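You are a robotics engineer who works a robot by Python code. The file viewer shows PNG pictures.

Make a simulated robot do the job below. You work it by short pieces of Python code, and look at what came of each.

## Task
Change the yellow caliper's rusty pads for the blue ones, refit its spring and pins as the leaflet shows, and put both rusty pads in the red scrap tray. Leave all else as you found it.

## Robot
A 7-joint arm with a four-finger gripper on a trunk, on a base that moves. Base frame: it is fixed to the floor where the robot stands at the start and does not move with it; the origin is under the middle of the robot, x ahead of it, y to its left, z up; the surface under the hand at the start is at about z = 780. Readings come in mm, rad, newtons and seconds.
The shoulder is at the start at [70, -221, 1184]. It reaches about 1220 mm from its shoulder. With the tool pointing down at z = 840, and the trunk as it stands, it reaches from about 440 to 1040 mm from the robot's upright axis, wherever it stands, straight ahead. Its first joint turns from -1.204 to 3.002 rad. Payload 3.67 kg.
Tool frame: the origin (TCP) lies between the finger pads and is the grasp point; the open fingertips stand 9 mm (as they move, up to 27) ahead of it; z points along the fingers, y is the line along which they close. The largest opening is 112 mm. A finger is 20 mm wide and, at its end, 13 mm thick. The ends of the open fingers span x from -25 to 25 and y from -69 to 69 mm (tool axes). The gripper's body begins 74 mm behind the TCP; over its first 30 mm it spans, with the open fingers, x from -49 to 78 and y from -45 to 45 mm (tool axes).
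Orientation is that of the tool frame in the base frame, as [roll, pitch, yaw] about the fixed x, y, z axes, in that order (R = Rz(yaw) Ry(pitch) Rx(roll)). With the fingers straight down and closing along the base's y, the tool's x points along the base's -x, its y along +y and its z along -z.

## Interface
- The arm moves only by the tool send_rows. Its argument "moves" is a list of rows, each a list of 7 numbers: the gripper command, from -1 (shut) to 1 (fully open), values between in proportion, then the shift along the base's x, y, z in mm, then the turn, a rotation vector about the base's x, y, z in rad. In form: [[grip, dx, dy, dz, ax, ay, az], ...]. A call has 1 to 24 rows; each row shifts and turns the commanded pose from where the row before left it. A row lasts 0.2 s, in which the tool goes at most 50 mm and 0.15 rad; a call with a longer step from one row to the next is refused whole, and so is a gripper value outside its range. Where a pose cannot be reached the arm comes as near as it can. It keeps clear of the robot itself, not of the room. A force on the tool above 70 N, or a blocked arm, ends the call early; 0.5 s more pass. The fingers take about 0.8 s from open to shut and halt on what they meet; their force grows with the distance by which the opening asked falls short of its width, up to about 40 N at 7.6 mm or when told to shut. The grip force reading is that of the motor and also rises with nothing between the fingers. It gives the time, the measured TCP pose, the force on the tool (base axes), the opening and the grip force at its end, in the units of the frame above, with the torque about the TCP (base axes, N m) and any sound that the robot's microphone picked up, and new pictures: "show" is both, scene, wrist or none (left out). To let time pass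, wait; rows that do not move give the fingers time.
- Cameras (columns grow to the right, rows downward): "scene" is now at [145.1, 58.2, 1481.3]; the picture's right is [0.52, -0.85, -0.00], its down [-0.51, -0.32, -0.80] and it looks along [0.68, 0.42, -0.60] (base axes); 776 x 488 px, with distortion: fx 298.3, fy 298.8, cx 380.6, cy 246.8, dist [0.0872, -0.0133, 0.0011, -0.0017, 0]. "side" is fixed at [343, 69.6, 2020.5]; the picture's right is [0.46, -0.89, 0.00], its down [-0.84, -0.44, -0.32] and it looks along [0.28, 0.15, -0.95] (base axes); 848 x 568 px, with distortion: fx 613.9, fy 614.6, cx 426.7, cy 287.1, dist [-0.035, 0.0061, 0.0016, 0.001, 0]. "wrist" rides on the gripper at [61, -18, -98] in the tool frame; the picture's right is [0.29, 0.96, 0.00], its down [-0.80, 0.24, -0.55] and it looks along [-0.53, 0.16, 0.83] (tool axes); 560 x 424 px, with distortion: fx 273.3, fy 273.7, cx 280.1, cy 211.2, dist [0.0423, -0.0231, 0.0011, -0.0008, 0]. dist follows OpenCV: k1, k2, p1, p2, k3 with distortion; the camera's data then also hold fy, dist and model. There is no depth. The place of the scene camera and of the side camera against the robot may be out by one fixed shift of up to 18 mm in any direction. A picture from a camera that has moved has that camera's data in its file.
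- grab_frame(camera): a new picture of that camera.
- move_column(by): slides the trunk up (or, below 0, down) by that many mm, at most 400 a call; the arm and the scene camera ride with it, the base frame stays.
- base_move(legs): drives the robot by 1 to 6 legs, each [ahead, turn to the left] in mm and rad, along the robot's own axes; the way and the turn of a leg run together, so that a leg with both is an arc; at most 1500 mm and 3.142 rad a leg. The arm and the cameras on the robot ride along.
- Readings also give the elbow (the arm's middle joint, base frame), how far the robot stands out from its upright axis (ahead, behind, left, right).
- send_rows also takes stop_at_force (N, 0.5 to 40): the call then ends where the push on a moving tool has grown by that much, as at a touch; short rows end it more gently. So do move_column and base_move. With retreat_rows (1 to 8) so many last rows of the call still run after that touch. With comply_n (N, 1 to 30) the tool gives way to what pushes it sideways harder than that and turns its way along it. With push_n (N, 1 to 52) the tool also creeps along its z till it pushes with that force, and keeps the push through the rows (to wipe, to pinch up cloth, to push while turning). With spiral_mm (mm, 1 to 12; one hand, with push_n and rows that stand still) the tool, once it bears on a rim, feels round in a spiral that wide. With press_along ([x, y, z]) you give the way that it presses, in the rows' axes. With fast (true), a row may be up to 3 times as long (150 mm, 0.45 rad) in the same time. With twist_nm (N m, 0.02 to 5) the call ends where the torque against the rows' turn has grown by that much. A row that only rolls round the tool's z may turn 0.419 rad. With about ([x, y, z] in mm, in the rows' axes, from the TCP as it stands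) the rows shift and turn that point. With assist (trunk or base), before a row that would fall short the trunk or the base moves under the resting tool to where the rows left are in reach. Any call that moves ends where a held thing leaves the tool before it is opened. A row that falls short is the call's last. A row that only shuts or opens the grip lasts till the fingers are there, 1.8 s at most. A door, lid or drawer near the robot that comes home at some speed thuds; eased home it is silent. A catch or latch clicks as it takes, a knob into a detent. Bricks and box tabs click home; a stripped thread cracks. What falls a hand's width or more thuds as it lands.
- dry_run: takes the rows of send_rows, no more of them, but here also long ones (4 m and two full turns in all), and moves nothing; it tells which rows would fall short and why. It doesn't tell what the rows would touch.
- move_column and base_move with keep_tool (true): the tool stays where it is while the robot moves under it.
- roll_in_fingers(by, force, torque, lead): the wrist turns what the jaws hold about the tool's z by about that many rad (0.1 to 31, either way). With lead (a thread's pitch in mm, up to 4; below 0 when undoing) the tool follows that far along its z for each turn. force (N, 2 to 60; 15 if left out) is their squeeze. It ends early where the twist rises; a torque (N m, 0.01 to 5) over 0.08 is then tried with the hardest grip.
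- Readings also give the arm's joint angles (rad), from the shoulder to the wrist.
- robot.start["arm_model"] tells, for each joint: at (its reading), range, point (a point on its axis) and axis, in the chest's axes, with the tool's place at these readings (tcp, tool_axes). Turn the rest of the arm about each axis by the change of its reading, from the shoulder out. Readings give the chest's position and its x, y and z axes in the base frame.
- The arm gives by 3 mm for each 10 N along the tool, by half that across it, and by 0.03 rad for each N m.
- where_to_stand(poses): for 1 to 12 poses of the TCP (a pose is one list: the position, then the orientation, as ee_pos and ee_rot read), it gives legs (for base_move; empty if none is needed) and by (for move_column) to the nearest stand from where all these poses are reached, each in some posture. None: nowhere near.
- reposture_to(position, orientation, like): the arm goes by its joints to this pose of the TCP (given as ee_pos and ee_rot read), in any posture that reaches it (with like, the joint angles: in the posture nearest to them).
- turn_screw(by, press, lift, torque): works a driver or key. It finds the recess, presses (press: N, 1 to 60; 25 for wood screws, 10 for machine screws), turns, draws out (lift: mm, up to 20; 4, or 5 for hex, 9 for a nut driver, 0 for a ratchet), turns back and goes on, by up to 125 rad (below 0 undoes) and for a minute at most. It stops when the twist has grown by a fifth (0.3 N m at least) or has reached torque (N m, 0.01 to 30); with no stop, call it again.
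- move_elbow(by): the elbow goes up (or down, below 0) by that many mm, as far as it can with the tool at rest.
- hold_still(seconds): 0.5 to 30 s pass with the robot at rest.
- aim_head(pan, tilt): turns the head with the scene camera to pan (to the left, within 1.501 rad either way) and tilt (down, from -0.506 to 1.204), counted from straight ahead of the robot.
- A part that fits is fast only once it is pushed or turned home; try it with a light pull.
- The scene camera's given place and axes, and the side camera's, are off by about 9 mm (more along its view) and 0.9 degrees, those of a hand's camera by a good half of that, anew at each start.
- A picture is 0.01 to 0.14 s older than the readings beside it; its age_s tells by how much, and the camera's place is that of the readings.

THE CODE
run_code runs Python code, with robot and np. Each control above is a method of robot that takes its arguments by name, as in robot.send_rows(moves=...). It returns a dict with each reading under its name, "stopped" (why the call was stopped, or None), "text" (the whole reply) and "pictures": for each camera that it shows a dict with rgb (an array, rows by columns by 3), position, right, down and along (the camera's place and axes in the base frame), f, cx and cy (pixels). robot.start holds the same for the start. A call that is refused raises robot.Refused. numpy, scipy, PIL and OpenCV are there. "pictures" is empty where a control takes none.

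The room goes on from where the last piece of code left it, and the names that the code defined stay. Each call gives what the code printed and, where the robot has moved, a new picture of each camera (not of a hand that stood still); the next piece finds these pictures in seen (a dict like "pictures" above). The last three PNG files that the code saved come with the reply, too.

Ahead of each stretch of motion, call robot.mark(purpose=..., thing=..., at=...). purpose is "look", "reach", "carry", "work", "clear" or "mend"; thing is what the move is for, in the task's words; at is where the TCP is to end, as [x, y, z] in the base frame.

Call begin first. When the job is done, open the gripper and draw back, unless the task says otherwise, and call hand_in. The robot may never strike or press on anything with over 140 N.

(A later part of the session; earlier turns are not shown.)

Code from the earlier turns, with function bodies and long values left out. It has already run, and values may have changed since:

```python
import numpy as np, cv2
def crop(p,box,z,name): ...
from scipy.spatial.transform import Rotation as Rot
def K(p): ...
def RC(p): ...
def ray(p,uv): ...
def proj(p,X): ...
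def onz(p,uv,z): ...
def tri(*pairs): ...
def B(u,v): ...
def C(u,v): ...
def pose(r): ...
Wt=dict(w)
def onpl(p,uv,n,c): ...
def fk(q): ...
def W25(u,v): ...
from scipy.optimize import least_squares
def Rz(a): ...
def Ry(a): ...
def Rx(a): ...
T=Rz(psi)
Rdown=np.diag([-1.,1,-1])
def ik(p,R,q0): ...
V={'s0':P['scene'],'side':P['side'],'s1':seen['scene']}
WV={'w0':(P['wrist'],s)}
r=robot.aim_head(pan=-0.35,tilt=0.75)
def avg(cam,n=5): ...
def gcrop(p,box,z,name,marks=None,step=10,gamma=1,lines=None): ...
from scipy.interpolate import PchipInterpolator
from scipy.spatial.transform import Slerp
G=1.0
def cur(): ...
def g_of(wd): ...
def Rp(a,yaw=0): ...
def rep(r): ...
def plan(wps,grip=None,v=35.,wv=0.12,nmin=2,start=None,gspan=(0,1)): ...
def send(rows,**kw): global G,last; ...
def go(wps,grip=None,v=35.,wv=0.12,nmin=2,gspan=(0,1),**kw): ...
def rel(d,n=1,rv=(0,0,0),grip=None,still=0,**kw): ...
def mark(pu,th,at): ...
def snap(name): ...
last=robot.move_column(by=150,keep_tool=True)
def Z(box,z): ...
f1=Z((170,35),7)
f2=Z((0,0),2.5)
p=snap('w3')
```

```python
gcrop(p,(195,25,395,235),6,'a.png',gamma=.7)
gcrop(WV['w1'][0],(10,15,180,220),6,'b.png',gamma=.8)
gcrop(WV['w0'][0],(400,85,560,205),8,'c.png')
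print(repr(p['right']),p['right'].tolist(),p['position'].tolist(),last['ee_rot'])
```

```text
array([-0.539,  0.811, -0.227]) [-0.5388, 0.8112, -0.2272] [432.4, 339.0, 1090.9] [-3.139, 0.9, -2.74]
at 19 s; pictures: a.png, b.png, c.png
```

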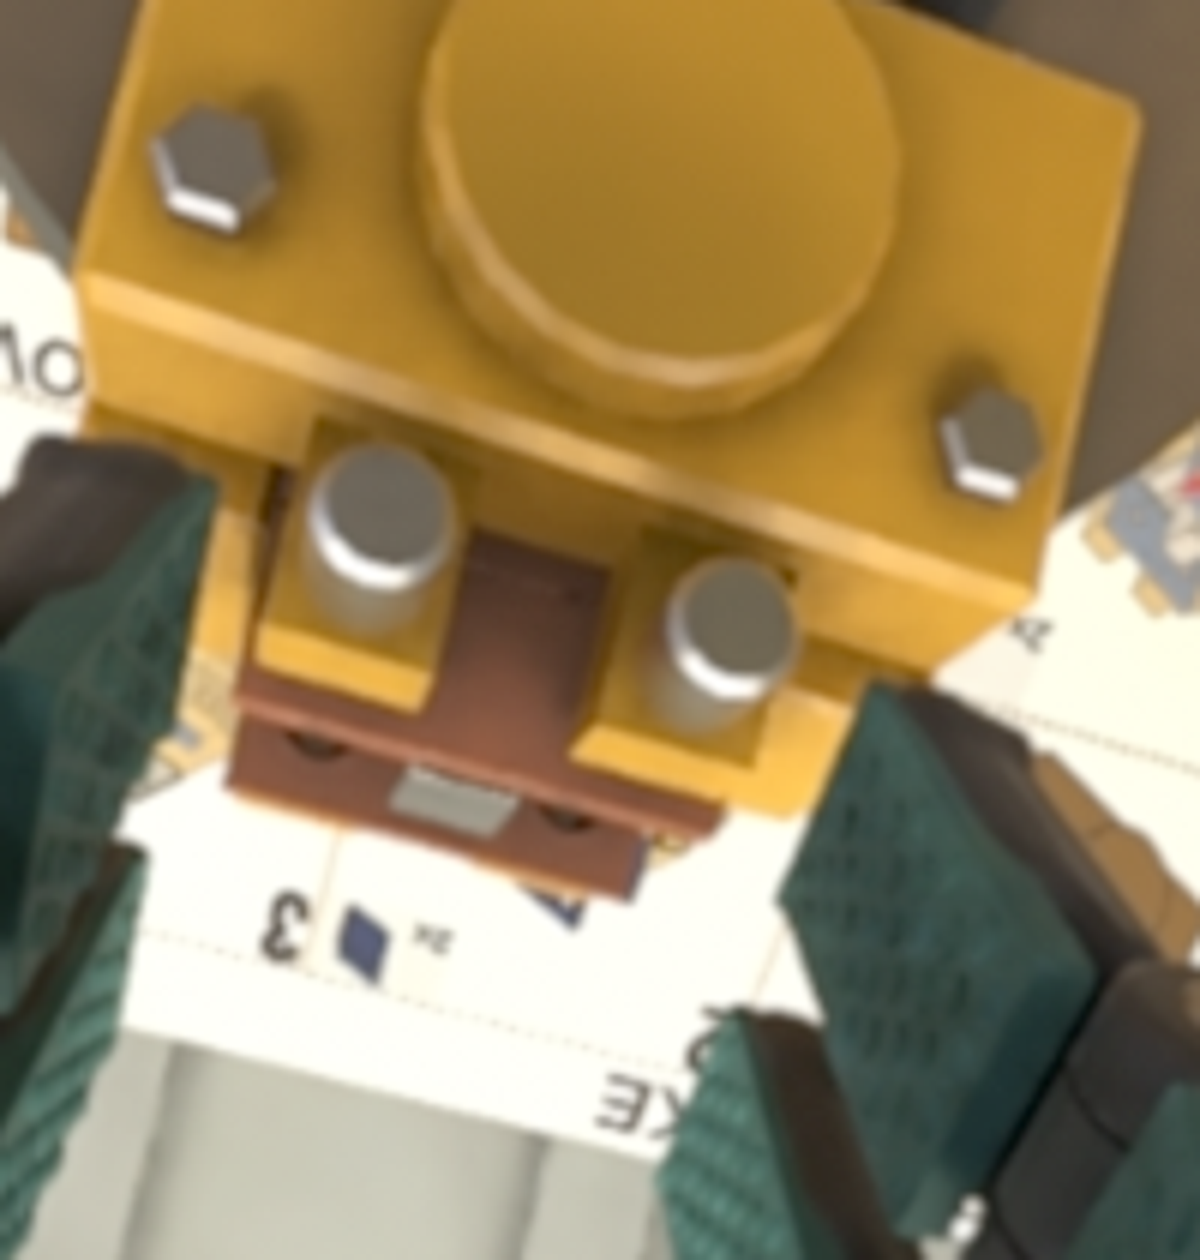

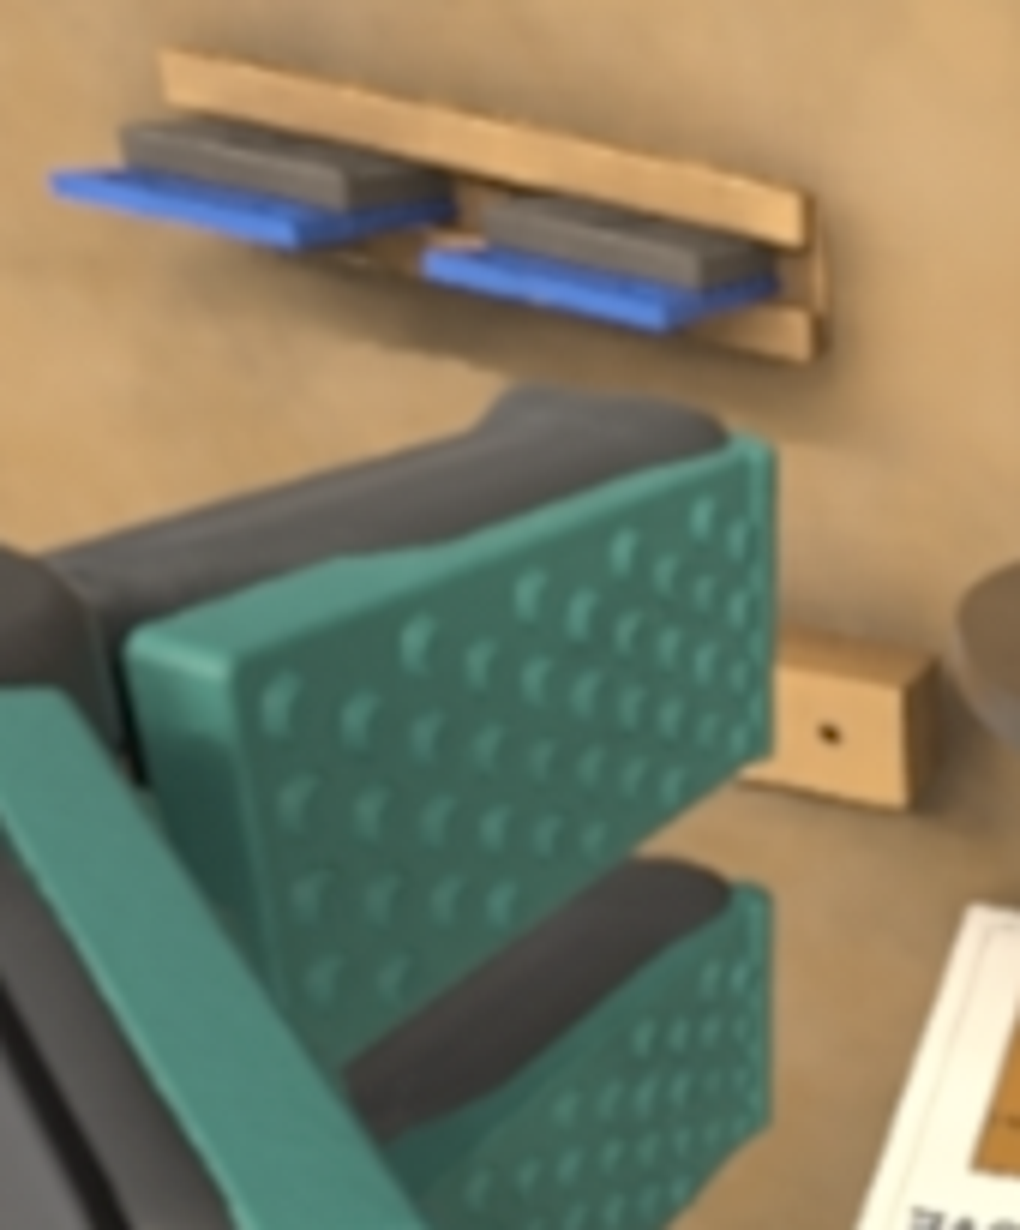

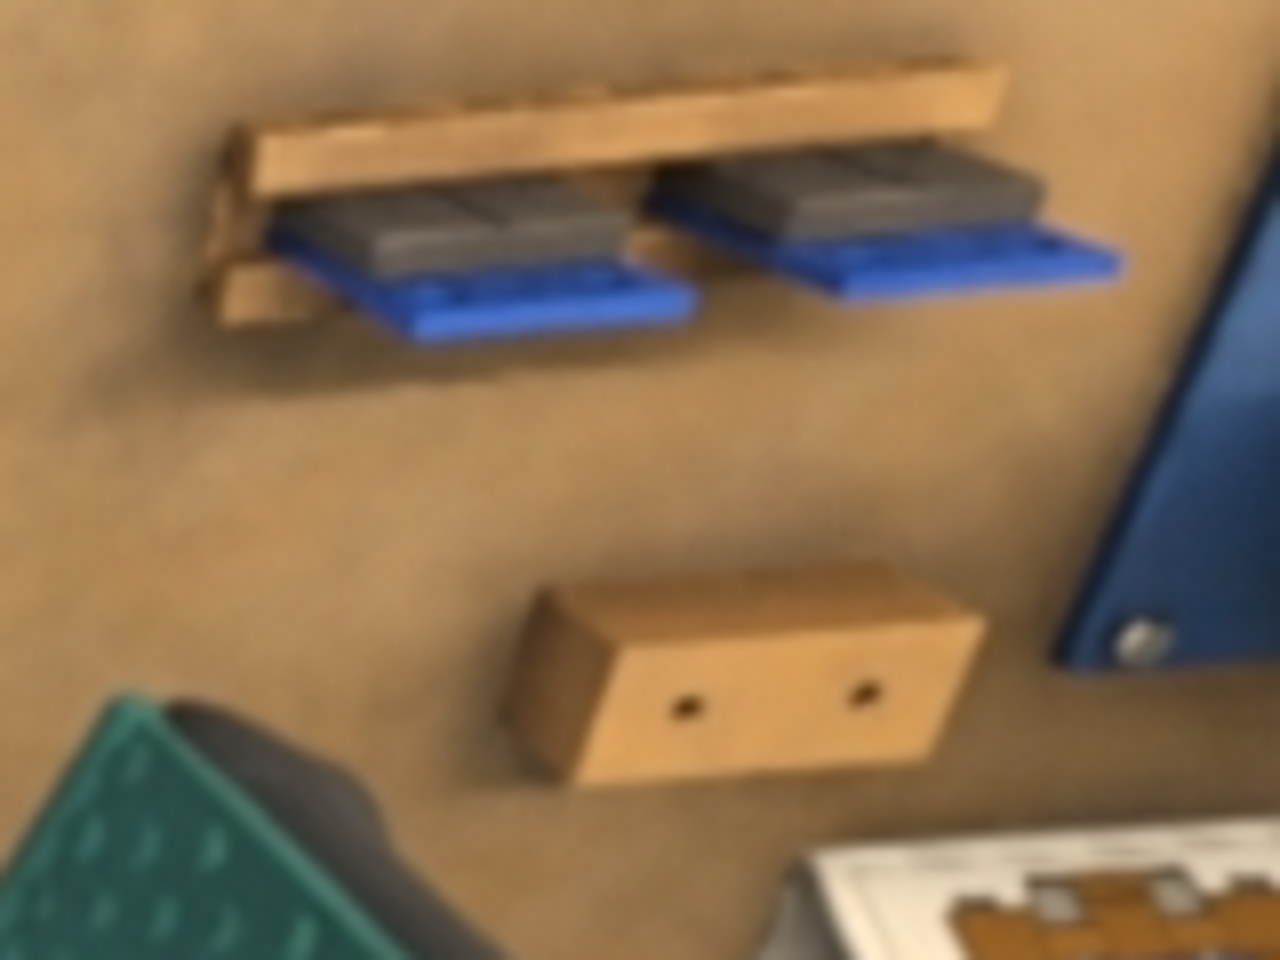

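```python
OBS=[];FOBS=[]
def add(view,f,d):
    for k,uv in d.items(): OBS.append((view,k,np.array(f(*uv))))
add('w1',Z((170,35),7),dict(eRfo=(237,657),eRfi=(350,677),eRbo=(234,729),eRbi=(347,751),eLfi=(455,700),eLfo=(563,721),eLbi=(447,770),eLbo=(556,790),
 rRbo=(217,1053),rRbi=(318,1072),rLbi=(410,1089),rLbo=(508,1108),rRfo=(219,1001),rRfi=(321,1019),rLfi=(415,1037),rLfo=(513,1054),
 kfR=(343,843),kfL=(426,858),kbR=(335,942),kbL=(416,956),cbR=(208,510),cbL=(665,609),pbR=(217,133),pbL=(900,297),pbBL=(768,878),pinR=(307,573),pinL=(525,619)))
add('w2',Z((175,10),7),dict(eRfo=(251,627),eRfi=(437,686),eRbo=(245,724),eRbi=(420,781),eLfi=(606,738),eLfo=(772,790),eLbi=(581,830),eLbo=(740,880),
 rRbo=(215,1114),rRbi=(350,1151),rLbi=(483,1186),rLbo=(610,1221),rRfo=(220,1066),rRfi=(360,1104),rLfi=(494,1139),rLfo=(628,1177),
 kfR=(408,914),kfL=(530,947),kbR=(389,1022),kbL=(502,1056),cbR=(210,266),cbL=(955,529),pinR=(376,480),pinL=(731,601)))
add('w3',Z((195,25),6),dict(eRfo=(263,622),eRfi=(436,674),eRbo=(257,663),eRbi=(420,711),eLfi=(597,722),eLfo=(753,769),eLbi=(571,754),
 kbR=(389,806),kbL=(494,836),cbR=(213,155),cbL=(992,433),pinR=(382,510),pinL=(733,621)))
add('w2',Z((0,0),2.5),dict(hR=(246,78),hL=(335,108),blFR=(192,25),blBR=(213,104),blBL=(383,158),blFL=(378,85),trFR=(1063,426),trFL=(1263,522),lTR=(359,664),lBL=(978,384)))
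add('w3',Z((0,0),2.5),dict(lBL=(1153,187)))
add('w1',Z((10,15),6),dict(hL=(829,734),blBL=(908,809),blFL=(902,688),bRR=(52,184),bRL=(298,237),bLR=(424,265),bLL=(668,319),rkFR=(160,50),rkFL=(803,193),lBR=(970,905)))
add('w0',Z((400,85),8),dict(hL=(866,693),hR=(687,707),blFR=(620,647),blBR=(573,786),blBL=(930,757),blFL=(986,618),bRR=(415,328),bRL=(695,307),bLR=(838,285),bLL=(1122,264),rkFR=(258,134),rkFL=(1007,68),pbBR=(1142,641),lBR=(808,853)))
OBS=[o for o in OBS if not (o[1]=='trFR')]
def addf(wd,f,l):
    for (x,sy),uv in l.items(): FOBS.append((wd,x,sy,np.array(f(*uv))))
addf(111.9,Z((10,15),6),{(25,-1):(774,445),(5,-1):(774,757),(-5,-1):(772,892),(-25,-1):(770,1125)})
addf(111.9,Z((340,160),6),{(25,1):(450,70),(5,1):(308,293),(-5,1):(243,395),(-25,1):(133,570)})
addf(70,Z((140,85),5),{(25,-1):(336,72),(-5,-1):(287,395),(25,1):(1108,312),(5,1):(1024,488),(-5,1):(980,578),(-25,1):(910,715)})
addf(49.8,Z((195,25),6),{(25,-1):(220,480),(-5,-1):(148,852),(25,1):(872,682),(5,1):(778,897),(-5,1):(730,1012),(-25,1):(657,1178)})
def camT(p,cal):
    Rc=RC(p); U,_,Vt=np.linalg.svd(Rc); Rc=U@Vt
    q=dict(p); q['position']=p['position']+Rc.T@cal[:3]; Rn=Rot.from_rotvec(cal[3:6]).as_matrix()@Rc
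    q['right'],q['down'],q['along']=Rn; return q
def toT(p):
    q=dict(p)
    for k in('position','right','down','along'): q[k]=T.T@p[k]
    return q
l=[]
for k,(pp,rr) in WV.items():
    t,R=pose(rr); l.append(np.r_[R.T@(pp['position']-t),(RC(pp)@R).ravel()]); print(k,l[-1])
l=np.mean(l,0); Wt['position']=l[:3];Wt['right'],Wt['down'],Wt['along']=l[3:].reshape(3,3)
cal=np.zeros(6)
def BA(verbose=True,fw=1.):
    global cal,XP,ZT
    names=sorted({k for v,k,_ in OBS if sum(o[1]==k for o in OBS)>1}); ws=sorted({o[0] for o in FOBS})
    X0=[tri(*[(toT(camT(WV[v][0],cal)),uv) for v,k,uv in OBS if k==n])[0] for n in names]
    ob=[o for o in OBS if o[1] in names]; views=sorted({o[0] for o in ob})
    idx={v:([names.index(o[1]) for o in ob if o[0]==v],np.array([o[2] for o in ob if o[0]==v])) for v in views}
    def f(x):
        c=x[:6];zt=x[9:9+len(ws)];X=x[9+len(ws):].reshape(-1,3);r=[]
        for v in views: r.append((proj(toT(camT(WV[v][0],c)),X[idx[v][0]])-idx[v][1]).ravel())
        F=[[np.sign(o[1])*((25-x[6]) if abs(o[1])>20 else 5+x[7]),o[2]*(o[0]/2+x[8]),zt[ws.index(o[0])]] for o in FOBS]
        r.append(fw*(proj(camT(Wt,c),F)-np.array([o[3] for o in FOBS])).ravel())
        r.append(np.r_[c[:3]/8,c[3:]/.02,x[6:9]/.7,(zt[-1]-9)/.7])
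        return np.concatenate(r)
    rs=least_squares(f,np.r_[cal,0,0,0,[20]*len(ws),np.ravel(X0)],loss='soft_l1',f_scale=.6,x_scale='jac')
    x=rs.x;cal=x[:6];XP=dict(zip(names,x[9+len(ws):].reshape(-1,3)));ZT=dict(zip(ws,x[9:9+len(ws)]))
    print('cal',cal[:3],np.degrees(cal[3:]),x[6:9],ZT,'rms',np.sqrt(np.mean(rs.fun**2)))
    if verbose:
        for n in names: print(n,XP[n],[(v,round(float(np.linalg.norm(proj(cw(v),XP[n])[0]-uv)),1)) for v,k,uv in ob if k==n])
        print(rs.fun[-10-2*len(FOBS):-10].round(1))
def cw(v): return toT(camT(WV[v][0],cal))
BA()
```

```text
w0 [ 61.208 -18.121 -97.228   0.288   0.958   0.     -0.798   0.24   -0.553  -0.53    0.159   0.833]
w1 [ 60.344 -18.572 -96.611   0.287   0.958  -0.001  -0.798   0.238  -0.553  -0.53    0.16    0.833]
w2 [ 59.935 -17.878 -97.117   0.288   0.958   0.     -0.798   0.24   -0.553  -0.529   0.159   0.833]
w3 [ 60.225 -18.642 -97.081   0.289   0.957  -0.001  -0.796   0.24   -0.556  -0.532   0.162   0.831]
cal [4.04  3.771 0.838] [ 0.394  0.078 -0.172] [0.077 0.319 0.604] {49.8: np.float64(25.90955070341199), 70: np.float64(23.005297032928134), 111.9: np.float64(8.905415577344913)} rms 0.24448308104005811
bLL [685.811 -24.862 859.817] [('w1', 0.1), ('w0', 0.1)]
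bLR [684.52  -84.571 859.846] [('w1', 0.3), ('w0', 0.3)]
bRL [ 684.576 -114.836  860.568] [('w1', 0.3), ('w0', 0.4)]
bRR [ 683.124 -173.811  860.008] [('w1', 0.2), ('w0', 0.2)]
blBL [831.38   13.3   819.407] [('w2', 0.3), ('w1', 0.4), ('w0', 0.1)]
blBR [831.019 -77.805 819.119] [('w2', 0.1), ('w0', 0.3)]
blFL [791.445  14.261 817.721] [('w2', 0.2), ('w1', 0.5), ('w0', 0.1)]
blFR [791.039 -76.534 818.487] [('w2', 0.2), ('w0', 0.5)]
cbL [685.242 210.604 997.335] [('w1', 0.2), ('w2', 0.1), ('w3', 0.1)]
cbR [683.616 128.735 997.263] [('w1', 0.2), ('w2', 0.3), ('w3', 0.2)]
eLbi [ 708.167  178.536 1034.879] [('w1', 0.2), ('w2', 0.1), ('w3', 0.2)]
eLbo [ 708.444  196.566 1034.975] [('w1', 0.5), ('w2', 0.3)]
eLfi [ 695.923  178.68  1034.81 ] [('w1', 0.1), ('w2', 0.0), ('w3', 0.0)]
eLfo [ 696.15   196.488 1034.836] [('w1', 0.3), ('w2', 0.0), ('w3', 0.1)]
eRbi [ 707.985  161.073 1034.972] [('w1', 0.3), ('w2', 0.2), ('w3', 0.1)]
eRbo [ 707.351  142.665 1035.137] [('w1', 0.4), ('w2', 0.3), ('w3', 0.2)]
eRfi [ 695.653  161.143 1034.876] [('w1', 0.3), ('w2', 0.2), ('w3', 0.1)]
eRfo [ 695.525  142.769 1034.865] [('w1', 0.1), ('w2', 0.3), ('w3', 0.3)]
hL [810.512  -9.784 819.275] [('w2', 0.2), ('w1', 0.1), ('w0', 0.3)]
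hR [809.727 -54.983 819.415] [('w2', 0.2), ('w0', 0.3)]
kbL [ 742.985  176.137 1037.078] [('w1', 0.1), ('w2', 0.4), ('w3', 0.3)]
kbR [ 742.818  161.882 1036.958] [('w1', 0.2), ('w2', 0.2), ('w3', 0.1)]
kfL [ 723.734  176.2   1037.774] [('w1', 0.3), ('w2', 0.2)]
kfR [ 723.249  162.253 1038.55 ] [('w1', 0.0), ('w2', 0.0)]
lBL [888.245 439.601 786.011] [('w2', 0.0), ('w3', 0.0)]
lBR [882.273  21.217 783.78 ] [('w1', 0.1), ('w0', 0.1)]
pinL [ 683.133  187.605 1025.589] [('w1', 0.3), ('w2', 0.2), ('w3', 0.0)]
pinR [ 682.273  151.73  1025.796] [('w1', 0.2), ('w2', 0.2), ('w3', 0.1)]
rLbi [ 773.217  177.192 1032.921] [('w1', 0.1), ('w2', 0.1)]
rLbo [ 774.627  195.403 1032.027] [('w1', 0.3), ('w2', 0.2)]
rLfi [ 760.749  177.227 1034.978] [('w1', 0.0), ('w2', 0.0)]
rLfo [ 760.787  195.347 1035.345] [('w1', 0.2), ('w2', 0.1)]
rRbi [ 772.79   159.313 1033.102] [('w1', 0.3), ('w2', 0.2)]
rRbo [ 771.747  141.234 1033.715] [('w1', 0.2), ('w2', 0.1)]
rRfi [ 759.789  159.886 1035.839] [('w1', 0.1), ('w2', 0.1)]
rRfo [ 759.273  142.001 1036.192] [('w1', 0.3), ('w2', 0.2)]
rkFL [658.756 -13.665 795.545] [('w1', 0.2), ('w0', 0.2)]
rkFR [ 655.862 -184.23   795.488] [('w1', 0.2), ('w0', 0.3)]
[-0.   0.8 -0.2 -0.2  0.   1.   0.   0.1 -0.2 -0.1  0.2 -0.5  0.  -0.   0.5 -0.6 -0.8  0.   0.4  0.   0.2 -1.  -0.6  0.2 -0.2 -0.4  0.   0.9 -0.2  0.2  0.4
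  0.1 -0.  -0.4 -0.1  0.5  0.3 -1.   0.1  0.3]
at 19 s; pictures: none, as the robot has not moved
```

```python
psi=0.377; T=Rz(psi); BA(False)
for k in XP: print(k,XP[k])
f3=Z((195,25),6)
uf=np.mean([XP[k][0] for k in('eLfi','eLfo','eRfi','eRfo')])
print('ear base',onpl(cw('w3'),f3(318,420),[1,0,0],uf),onpl(cw('w3'),f3(797,570),[1,0,0],uf))
pinR=XP['pinR'].copy();pinL=XP['pinL'].copy()
RH=Rp(np.pi/2)
mark('reach','right pin',[uf-28.5,pinR[1],pinR[2]+16])
go([([uf-52,pinR[1],pinR[2]+16],RH)],grip=g_of(21))
p=snap('w4')
gcrop(p,(180,0,400,240),5,'a.png',gamma=.7,marks=proj(cw('w4'),[XP[k] for k in XP if k[0] in 'ec' or k[:3]=='pin']))
```

```text
cal [4.04  3.771 0.838] [ 0.394  0.078 -0.172] [0.077 0.319 0.604] {49.8: np.float64(25.90954885392283), 70: np.float64(23.00529604363513), 111.9: np.float64(8.905416489914952)} rms 0.24448305513780225
bLL [686.147 -12.514 859.817]
bLR [685.931 -72.236 859.846]
bRL [ 686.532 -102.496  860.568]
bRR [ 686.141 -161.487  860.008]
blBL [831.006  28.262 819.407]
blBR [832.285 -62.835 819.119]
blFL [791.06   28.504 817.721]
blFR [792.288 -62.284 818.487]
cbL [681.34  222.904 997.335]
cbR [681.188 141.018 997.263]
eLbi [ 704.838  191.253 1034.879]
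eLbo [ 704.791  209.285 1034.975]
eLfi [ 692.595  191.177 1034.81 ]
eLfo [ 692.5    208.986 1034.836]
eRbi [ 704.971  173.79  1034.972]
eRbo [ 704.668  155.374 1035.137]
eRfi [ 692.64   173.638 1034.876]
eRfo [ 692.842  155.265 1034.865]
hL [810.557   4.806 819.275]
hR [810.585 -40.4   819.415]
kbL [ 739.694  189.482 1037.078]
kbR [ 739.784  175.226 1036.958]
kfL [ 720.446  189.198 1037.774]
kfR [ 720.211  175.245 1038.55 ]
lBL [880.188 455.518 786.011]
lBR [881.749  37.094 783.78 ]
pinL [ 679.645  199.87  1025.589]
pinR [ 679.431  163.986 1025.796]
rLbi [ 769.902  191.081 1032.921]
rLbo [ 770.984  209.314 1032.027]
rLfi [ 757.436  190.891 1034.978]
rLfo [ 757.147  209.008 1035.345]
rRbi [ 769.797  173.197 1033.102]
rRbo [ 769.08   155.102 1033.715]
rRfi [ 756.788  173.535 1035.839]
rRfo [ 756.594  155.644 1036.192]
rkFL [658.895  -1.806 795.545]
rkFR [ 659.072 -172.396  795.488]
ear base [ 692.644  155.924 1012.972] [ 692.644  208.903 1012.241]
t=20.7 p [ 640.317  164.748 1042.3  ] rv [ 0.002 -1.569  0.001] F [0.128 0.595 0.1  ] M [-0.03  -0.021  0.   ] w 20.9 ff 0.2 stop None
    ['joint angles: [2.021, 0.272, -0.019, 2.211, -0.342, 1.731, -0.162]', "joints allow a turn about the tool's z of: [4.014, -1.92]"]
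at 21 s; pictures: scene, wrist, side, a.png
```

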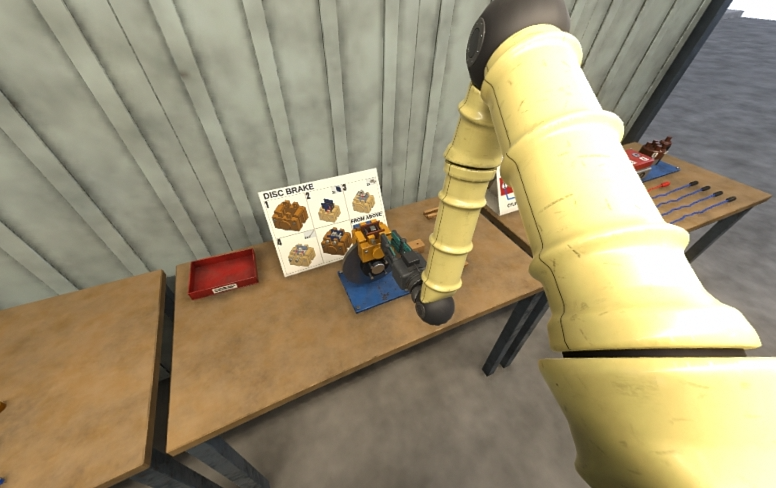

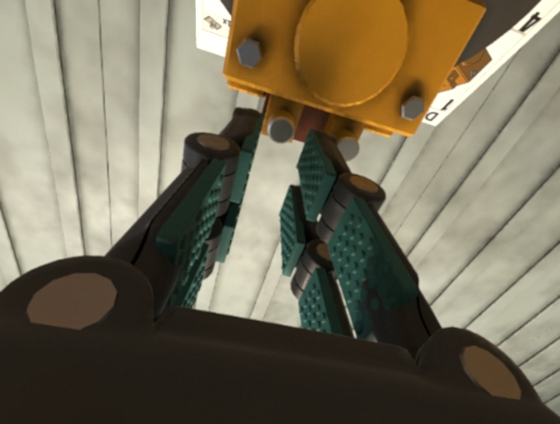

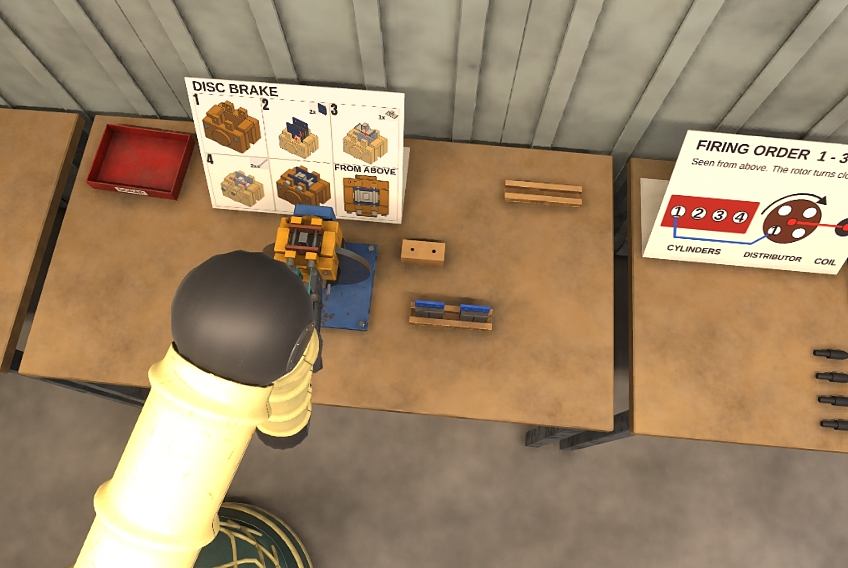

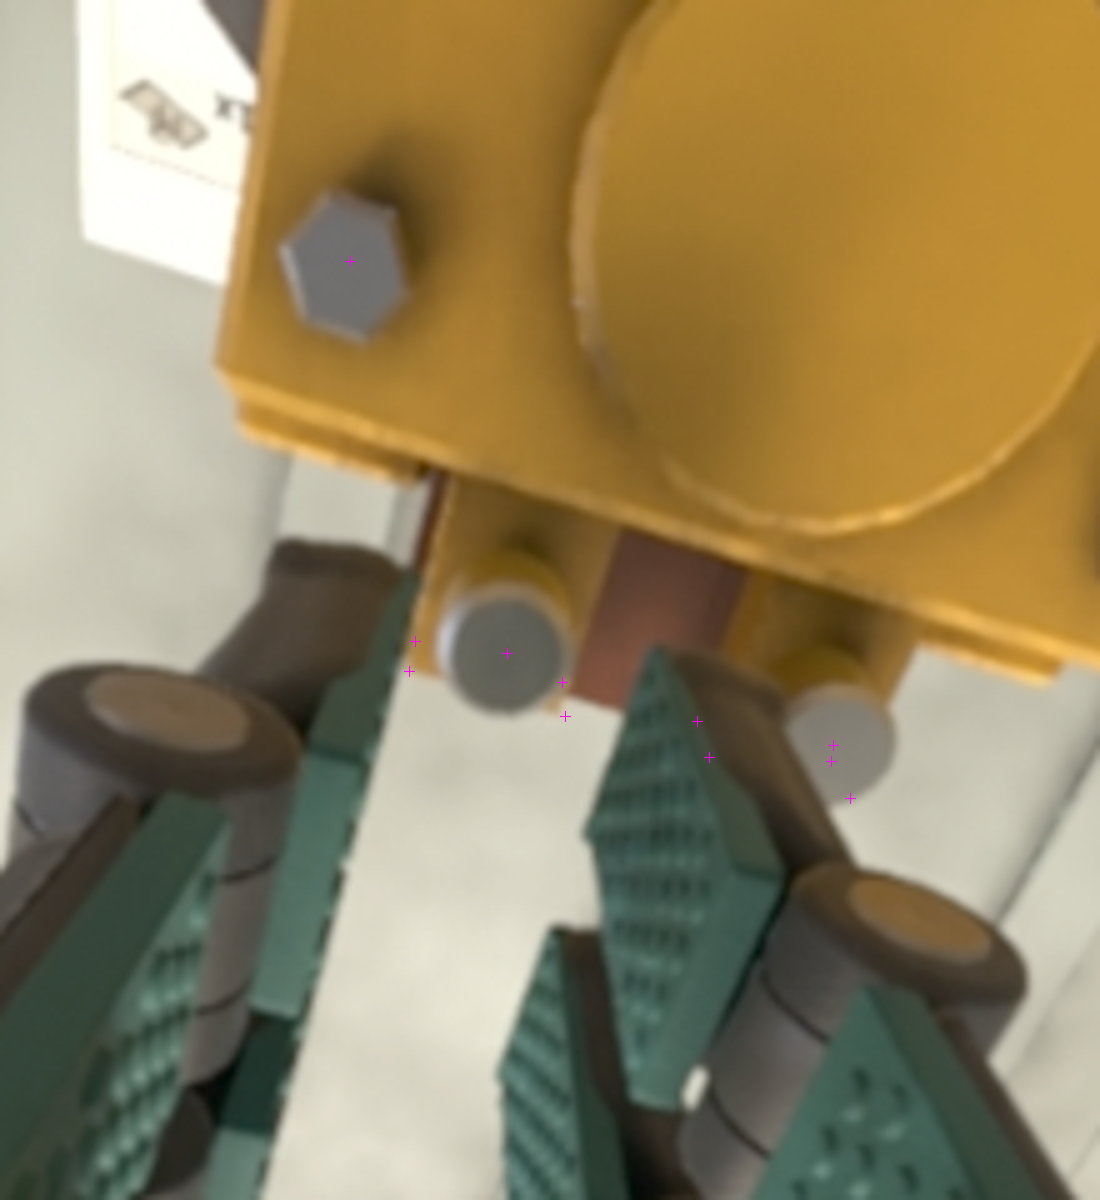

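```python
f=Z((180,0),5)
add('w4',f,dict(cbR=(349,265),pinR=(505,654),pinL=(837,744),lTR=(84,238),eRfo=(408,669),eRfi=(560,714)))
addf(20.9,f,{(25,-1):(420,572),(25,1):(650,645),(5,1):(584,832),(-5,1):(549,928),(-25,1):(498,1075)})
BA(False)
for k in('pinR','pinL','cbR','cbL','eRfo','eRfi','eLfi','eLfo','hL','hR'): print(k,XP[k])
def tcp_cam(p):
    R=RC(p).T@RC(Wt); U,_,Vt=np.linalg.svd(R);R=U@Vt
    return T.T@(p['position']-R@Wt['position']),T.T@R
for k,(pp,rr) in WV.items():
    t,R=pose(rr); print(k,R.T@(pp['position']-t),tcp_cam(pp)[0],T.T@t,Rot.from_matrix(tcp_cam(pp)[1]@Rdown.T).as_rotvec())
print(robot.dry_run(moves=[[G,*map(float,T@np.array([-70,0,0])),0,0,0],[G,*map(float,T@np.array([0,36,0])),0,0,0]])['text'])
```

```text
cal [4.133 3.834 0.97 ] [ 0.387  0.107 -0.177] [0.106 0.354 0.504] {20.9: np.float64(26.4799763577512), 49.8: np.float64(25.720347137554512), 70: np.float64(22.839267732468247), 111.9: np.float64(8.825740037497463)} rms 1.411045321045281
pinR [ 679.386  163.935 1025.966]
pinL [ 679.81   200.018 1025.476]
cbR [681.009 141.085 997.58 ]
cbL [681.371 222.898 997.437]
eRfo [ 692.994  155.193 1034.827]
eRfi [ 692.853  173.486 1034.825]
eLfi [ 692.621  191.194 1034.875]
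eLfo [ 692.529  208.991 1034.904]
hL [810.732   4.572 819.005]
hR [810.754 -40.637 819.166]
w0 [ 61.208 -18.121 -97.228] [ 571.57  -460.024 1253.379] [ 572.297 -460.415 1253.2  ] [-0.001  0.002 -0.376]
w1 [ 60.344 -18.572 -96.611] [ 637.484  229.766 1253.766] [ 637.469  230.085 1254.2  ] [ 0.001  0.001 -0.083]
w2 [ 59.935 -17.878 -97.117] [ 656.215  201.958 1131.066] [ 655.879  201.608 1130.9  ] [ 0.001 -0.396  0.014]
w3 [ 60.225 -18.642 -97.081] [ 639.932  177.066 1078.16 ] [ 639.864  177.188 1077.7  ] [ 0.01  -0.902  0.024]
w4 [ 60.435 -18.605 -97.926] [ 639.483  164.222 1042.229] [ 640.317  164.748 1042.3  ] [ 0.001 -1.568 -0.001]
every row is in reach
at 21 s; pictures: scene, wrist, side
```

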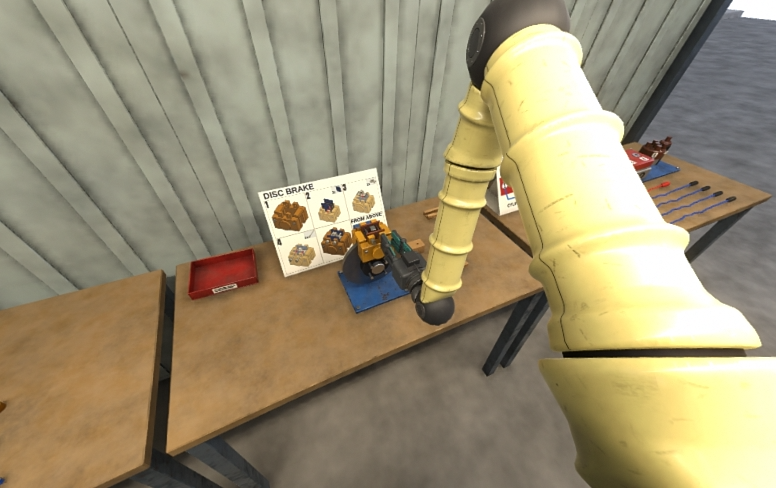

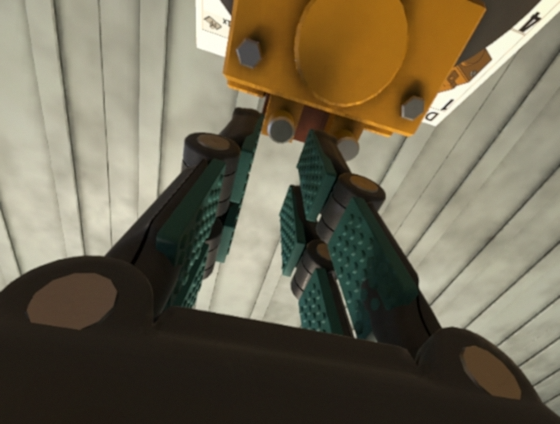

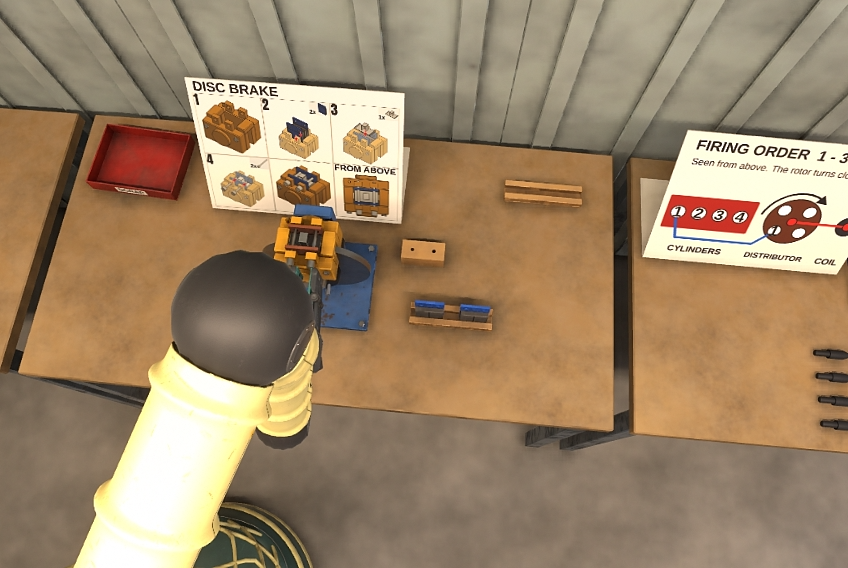

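```python
OBS=[o for o in OBS if o[1]!='lTR']; BA(False)
def cur():
    t,R=pose(last); t2,R2=tcp_cam(robot.grab_frame(camera='wrist')['pictures']['wrist'])
    return (T.T@t+t2)/2,Rot.from_matrix([T.T@R,R2]).mean().as_matrix()
def now():
    t,R=cur(); print('now',t,Rot.from_matrix(R@Rdown.T).as_rotvec()); return t,R
print(XP['pinR'],XP['pinL'])
go([([664.3,164.0,1041.4],RH)],v=10,stop_at_force=8); now()
rel([0,0,0],grip=-1,still=3); gR=now()
p=snap('w5')
gcrop(p,(180,0,400,240),5,'a.png',gamma=.7)
```

```text
cal [4.128 3.835 0.991] [ 0.387  0.104 -0.17 ] [0.112 0.353 0.496] {20.9: np.float64(26.466349391806308), 49.8: np.float64(25.705856108280308), 70: np.float64(22.828544848451326), 111.9: np.float64(8.824146410776995)} rms 0.26024708076520603
[ 679.398  163.935 1025.977] [ 679.821  200.015 1025.482]
t=22.2 p [ 665.481  163.927 1041.1  ] rv [-0.003 -1.575 -0.002] F [0.052 0.947 0.1  ] M [ 0.    0.   -0.06] w 20.9 ff 0.0 stop None
    ['joint angles: [2.016, 0.265, -0.002, 2.161, -0.323, 1.691, -0.155]', "joints allow a turn about the tool's z of: [4.014, -1.92]"]
now [ 665.196  164.519 1040.047] [-0.003 -1.575 -0.002]
t=23.3 p [ 665.574  163.89  1041.   ] rv [-0.001 -1.576 -0.002] F [0.163 1.226 0.4  ] M [ 0.03  -0.033  0.03 ] w 14.1 ff 40.2 stop None
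    ['mean force: [-0.2, 0.62, -0.05]', 'joint angles: [2.016, 0.265, -0.002, 2.159, -0.323, 1.689, -0.155]', "joints allow a turn about the tool's z of: [4.014, -1.92]"]
now [ 665.327  164.483 1039.955] [-0.002 -1.576 -0.002]
at 23 s; pictures: scene, wrist, side, a.png
```

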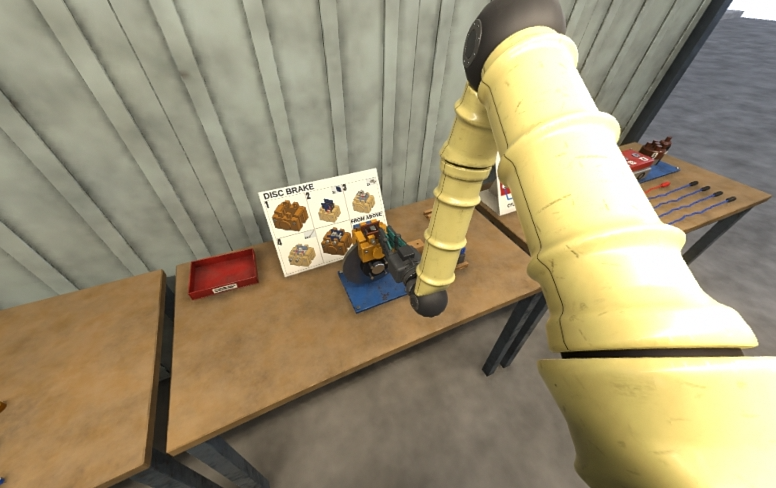

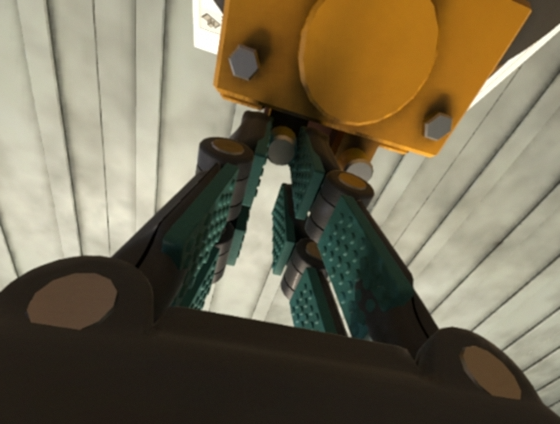

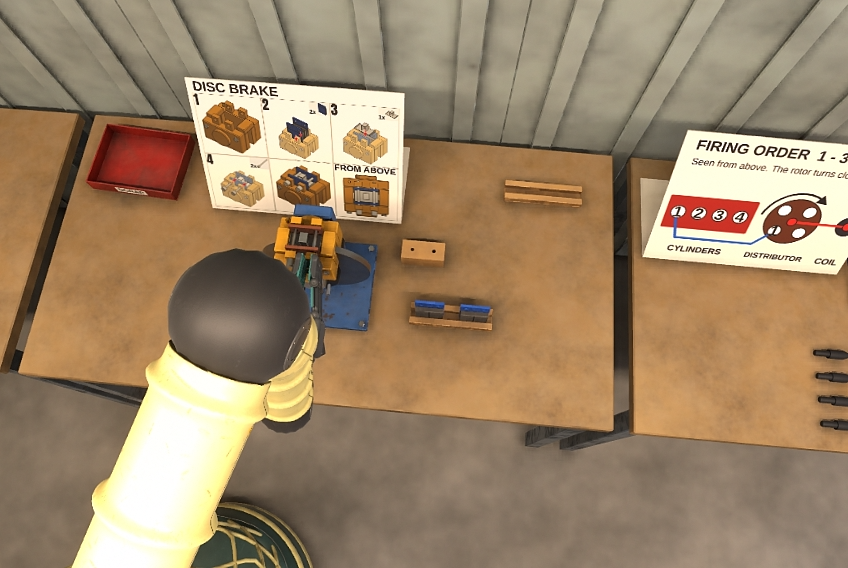

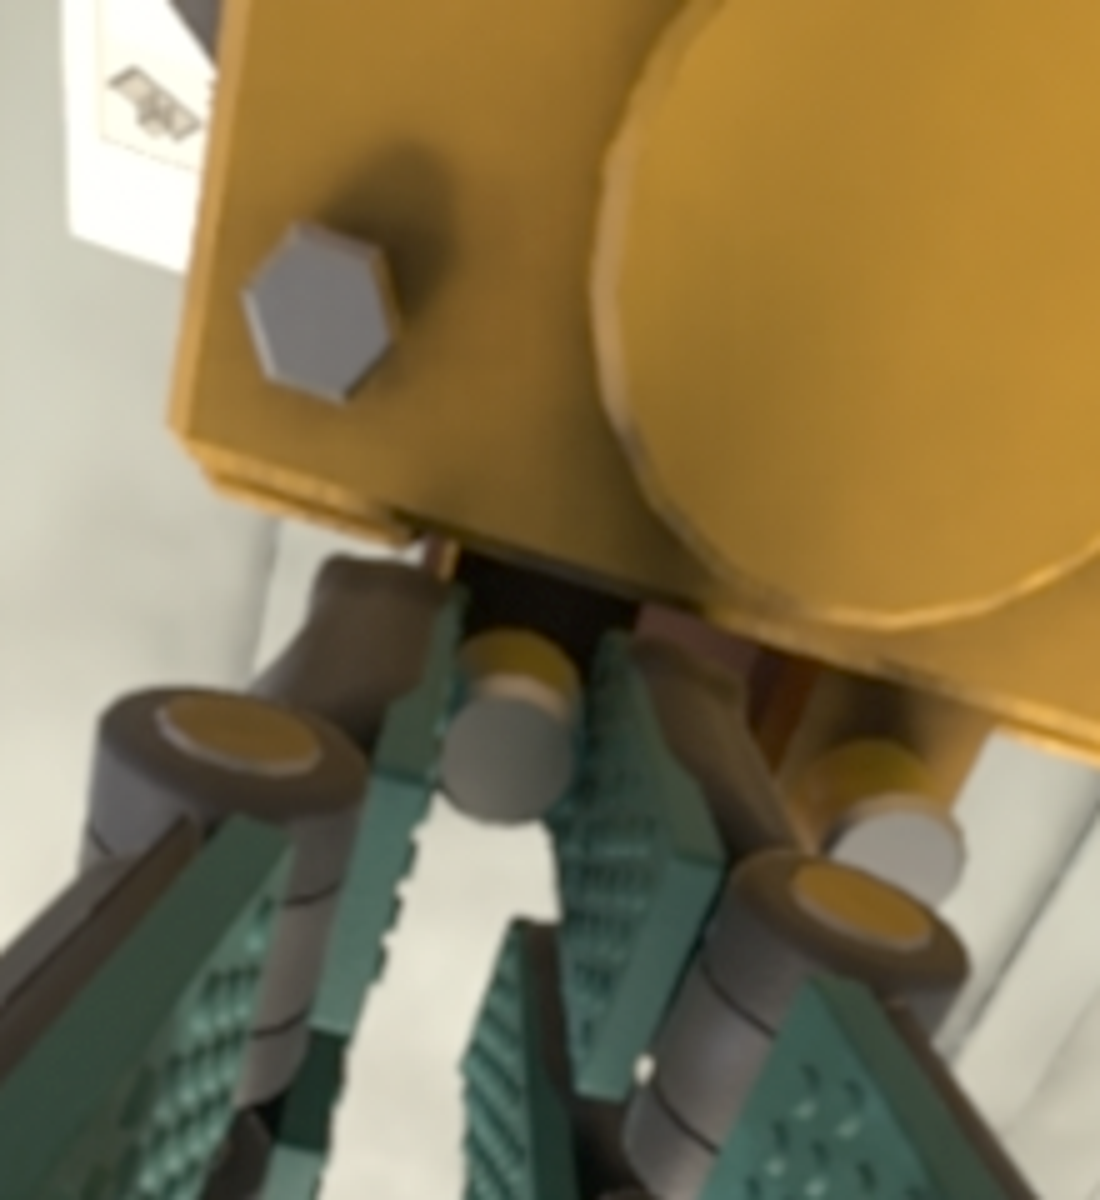

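```python
mark('work','right pin',[572,164,1041])
rel([-4,0,0],2,stop_at_force=35)
rel([-12,0,0],3,stop_at_force=35)
p=snap('w6');now()
gcrop(p,(180,0,400,240),5,'a.png',gamma=.7)
```

```text
t=24.0 p [ 664.089  163.94  1041.2  ] rv [-0.001 -1.576 -0.003] F [8.551 2.853 1.4  ] M [ 0.063 -0.057  0.04 ] w 14.1 ff 40.1 stop None
    ['joint angles: [2.018, 0.267, -0.005, 2.162, -0.328, 1.695, -0.154]', "joints allow a turn about the tool's z of: [4.014, -1.92]"]
t=25.0 p [ 652.522  163.25  1041.3  ] rv [ 0.003 -1.579  0.   ] F [10.033  3.879 -0.9  ] M [ 0.013 -0.102  0.16 ] w 14.1 ff 40.0 stop None
    ['joint angles: [2.014, 0.271, -0.012, 2.183, -0.339, 1.721, -0.157]', "joints allow a turn about the tool's z of: [4.014, -1.92]"]
now [ 652.492  163.341 1040.508] [ 0.002 -1.58  -0.001]
at 25 s; pictures: scene, wrist, side, a.png
```

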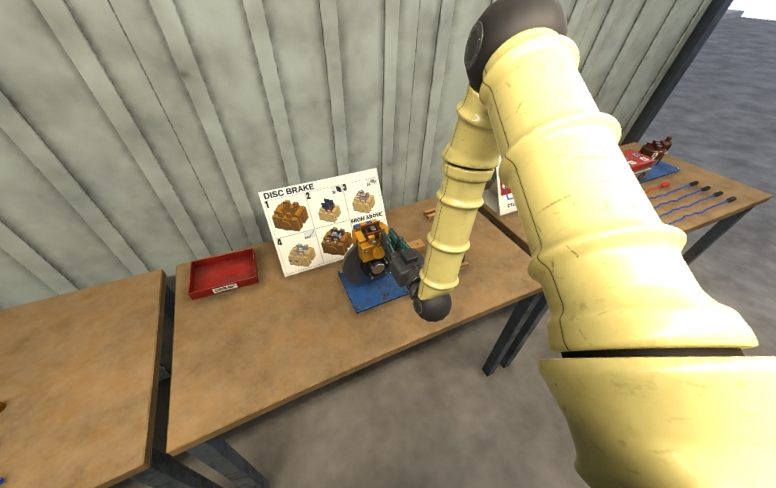

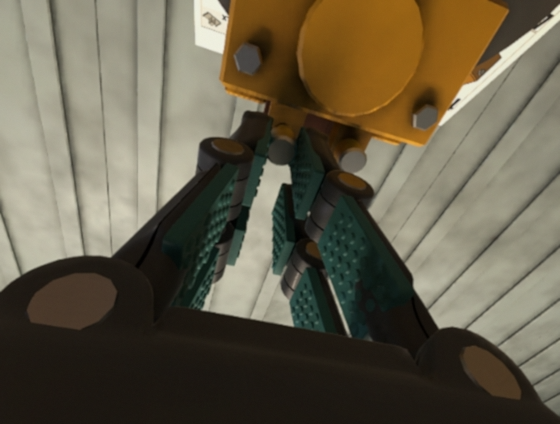

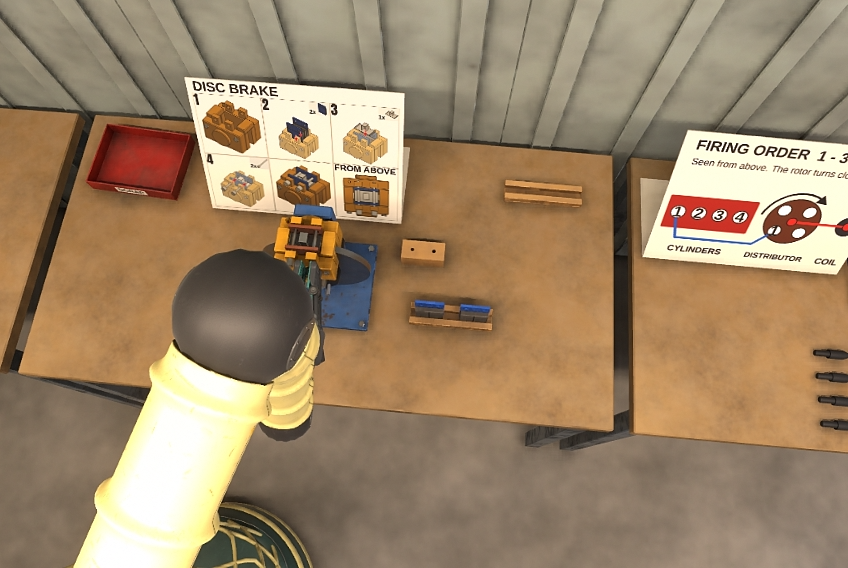

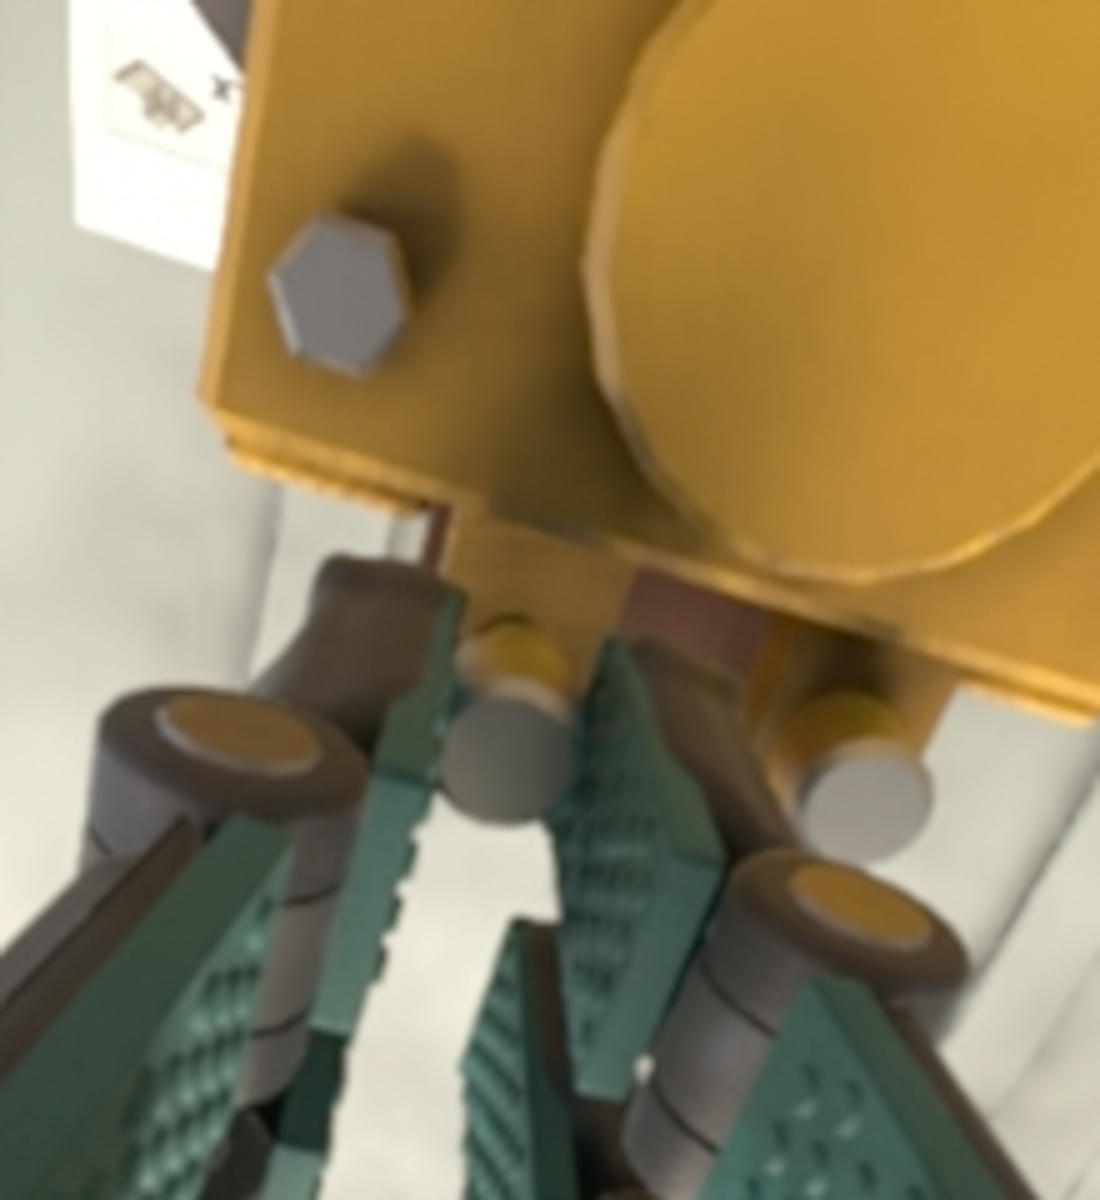

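```python
def F(): return T.T@np.array(last['ft_force'])
for d in (22,22,22,14):
    f=F(); c=np.clip(np.where(abs(f[1:])>1.2,f[1:]*.13,0),-.8,.8)
    rel([-d,c[0],c[1]],4,stop_at_force=20); now()
    if last['stopped']: break
p=snap('w7')
gcrop(p,(220,40,360,190),8,'a.png',gamma=.7)
V['side7']=avg('side');V['sc7']=avg('scene')
gcrop(V['side7'],(260,200,380,320),8,'b.png');gcrop(V['sc7'],(340,205,440,305),10,'c.png')
```

```text
t=26.4 p [ 630.924  163.842 1041.8  ] rv [-0.004 -1.582 -0.002] F [ 8.374  0.234 -0.5  ] M [ 0.03  -0.141  0.05 ] w 14.1 ff 40.1 stop None
    ['joint angles: [2.007, 0.276, -0.021, 2.225, -0.346, 1.77, -0.171]', "joints allow a turn about the tool's z of: [4.014, -1.92]"]
now [ 630.39   164.171 1040.97 ] [-0.004 -1.582 -0.002]
t=27.7 p [ 605.346  165.795 1040.4  ] rv [-0.006 -1.578 -0.005] F [-0.44  -1.654  0.8  ] M [ 0.009 -0.058 -0.03 ] w 14.1 ff 39.9 stop None
    ['joint angles: [2.002, 0.281, -0.033, 2.271, -0.358, 1.815, -0.18]', "joints allow a turn about the tool's z of: [4.014, -1.92]", 'heard: pop']
now [ 605.405  165.217 1039.747] [-0.005 -1.577 -0.005]
t=29.1 p [ 583.743  162.303 1041.1  ] rv [-0.003 -1.575 -0.003] F [0.184 0.465 0.1  ] M [0.002 0.032 0.02 ] w 14.1 ff 39.8 stop None
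    ['joint angles: [1.993, 0.286, -0.049, 2.309, -0.377, 1.861, -0.188]', "joints allow a turn about the tool's z of: [4.014, -1.92]"]
now [ 582.944  162.956 1040.307] [-0.003 -1.575 -0.003]
t=30.2 p [ 568.032  162.823 1041.2  ] rv [-0.003 -1.575 -0.003] F [-0.354  0.463  0.5  ] M [0.03  0.021 0.   ] w 14.1 ff 40.0 stop None
    ['joint angles: [1.984, 0.29, -0.058, 2.332, -0.389, 1.892, -0.194]', "joints allow a turn about the tool's z of: [4.014, -1.92]"]
now [ 568.862  163.402 1040.364] [-0.003 -1.574 -0.003]
at 30 s; pictures: scene, wrist, side, a.png, b.png, c.png
```

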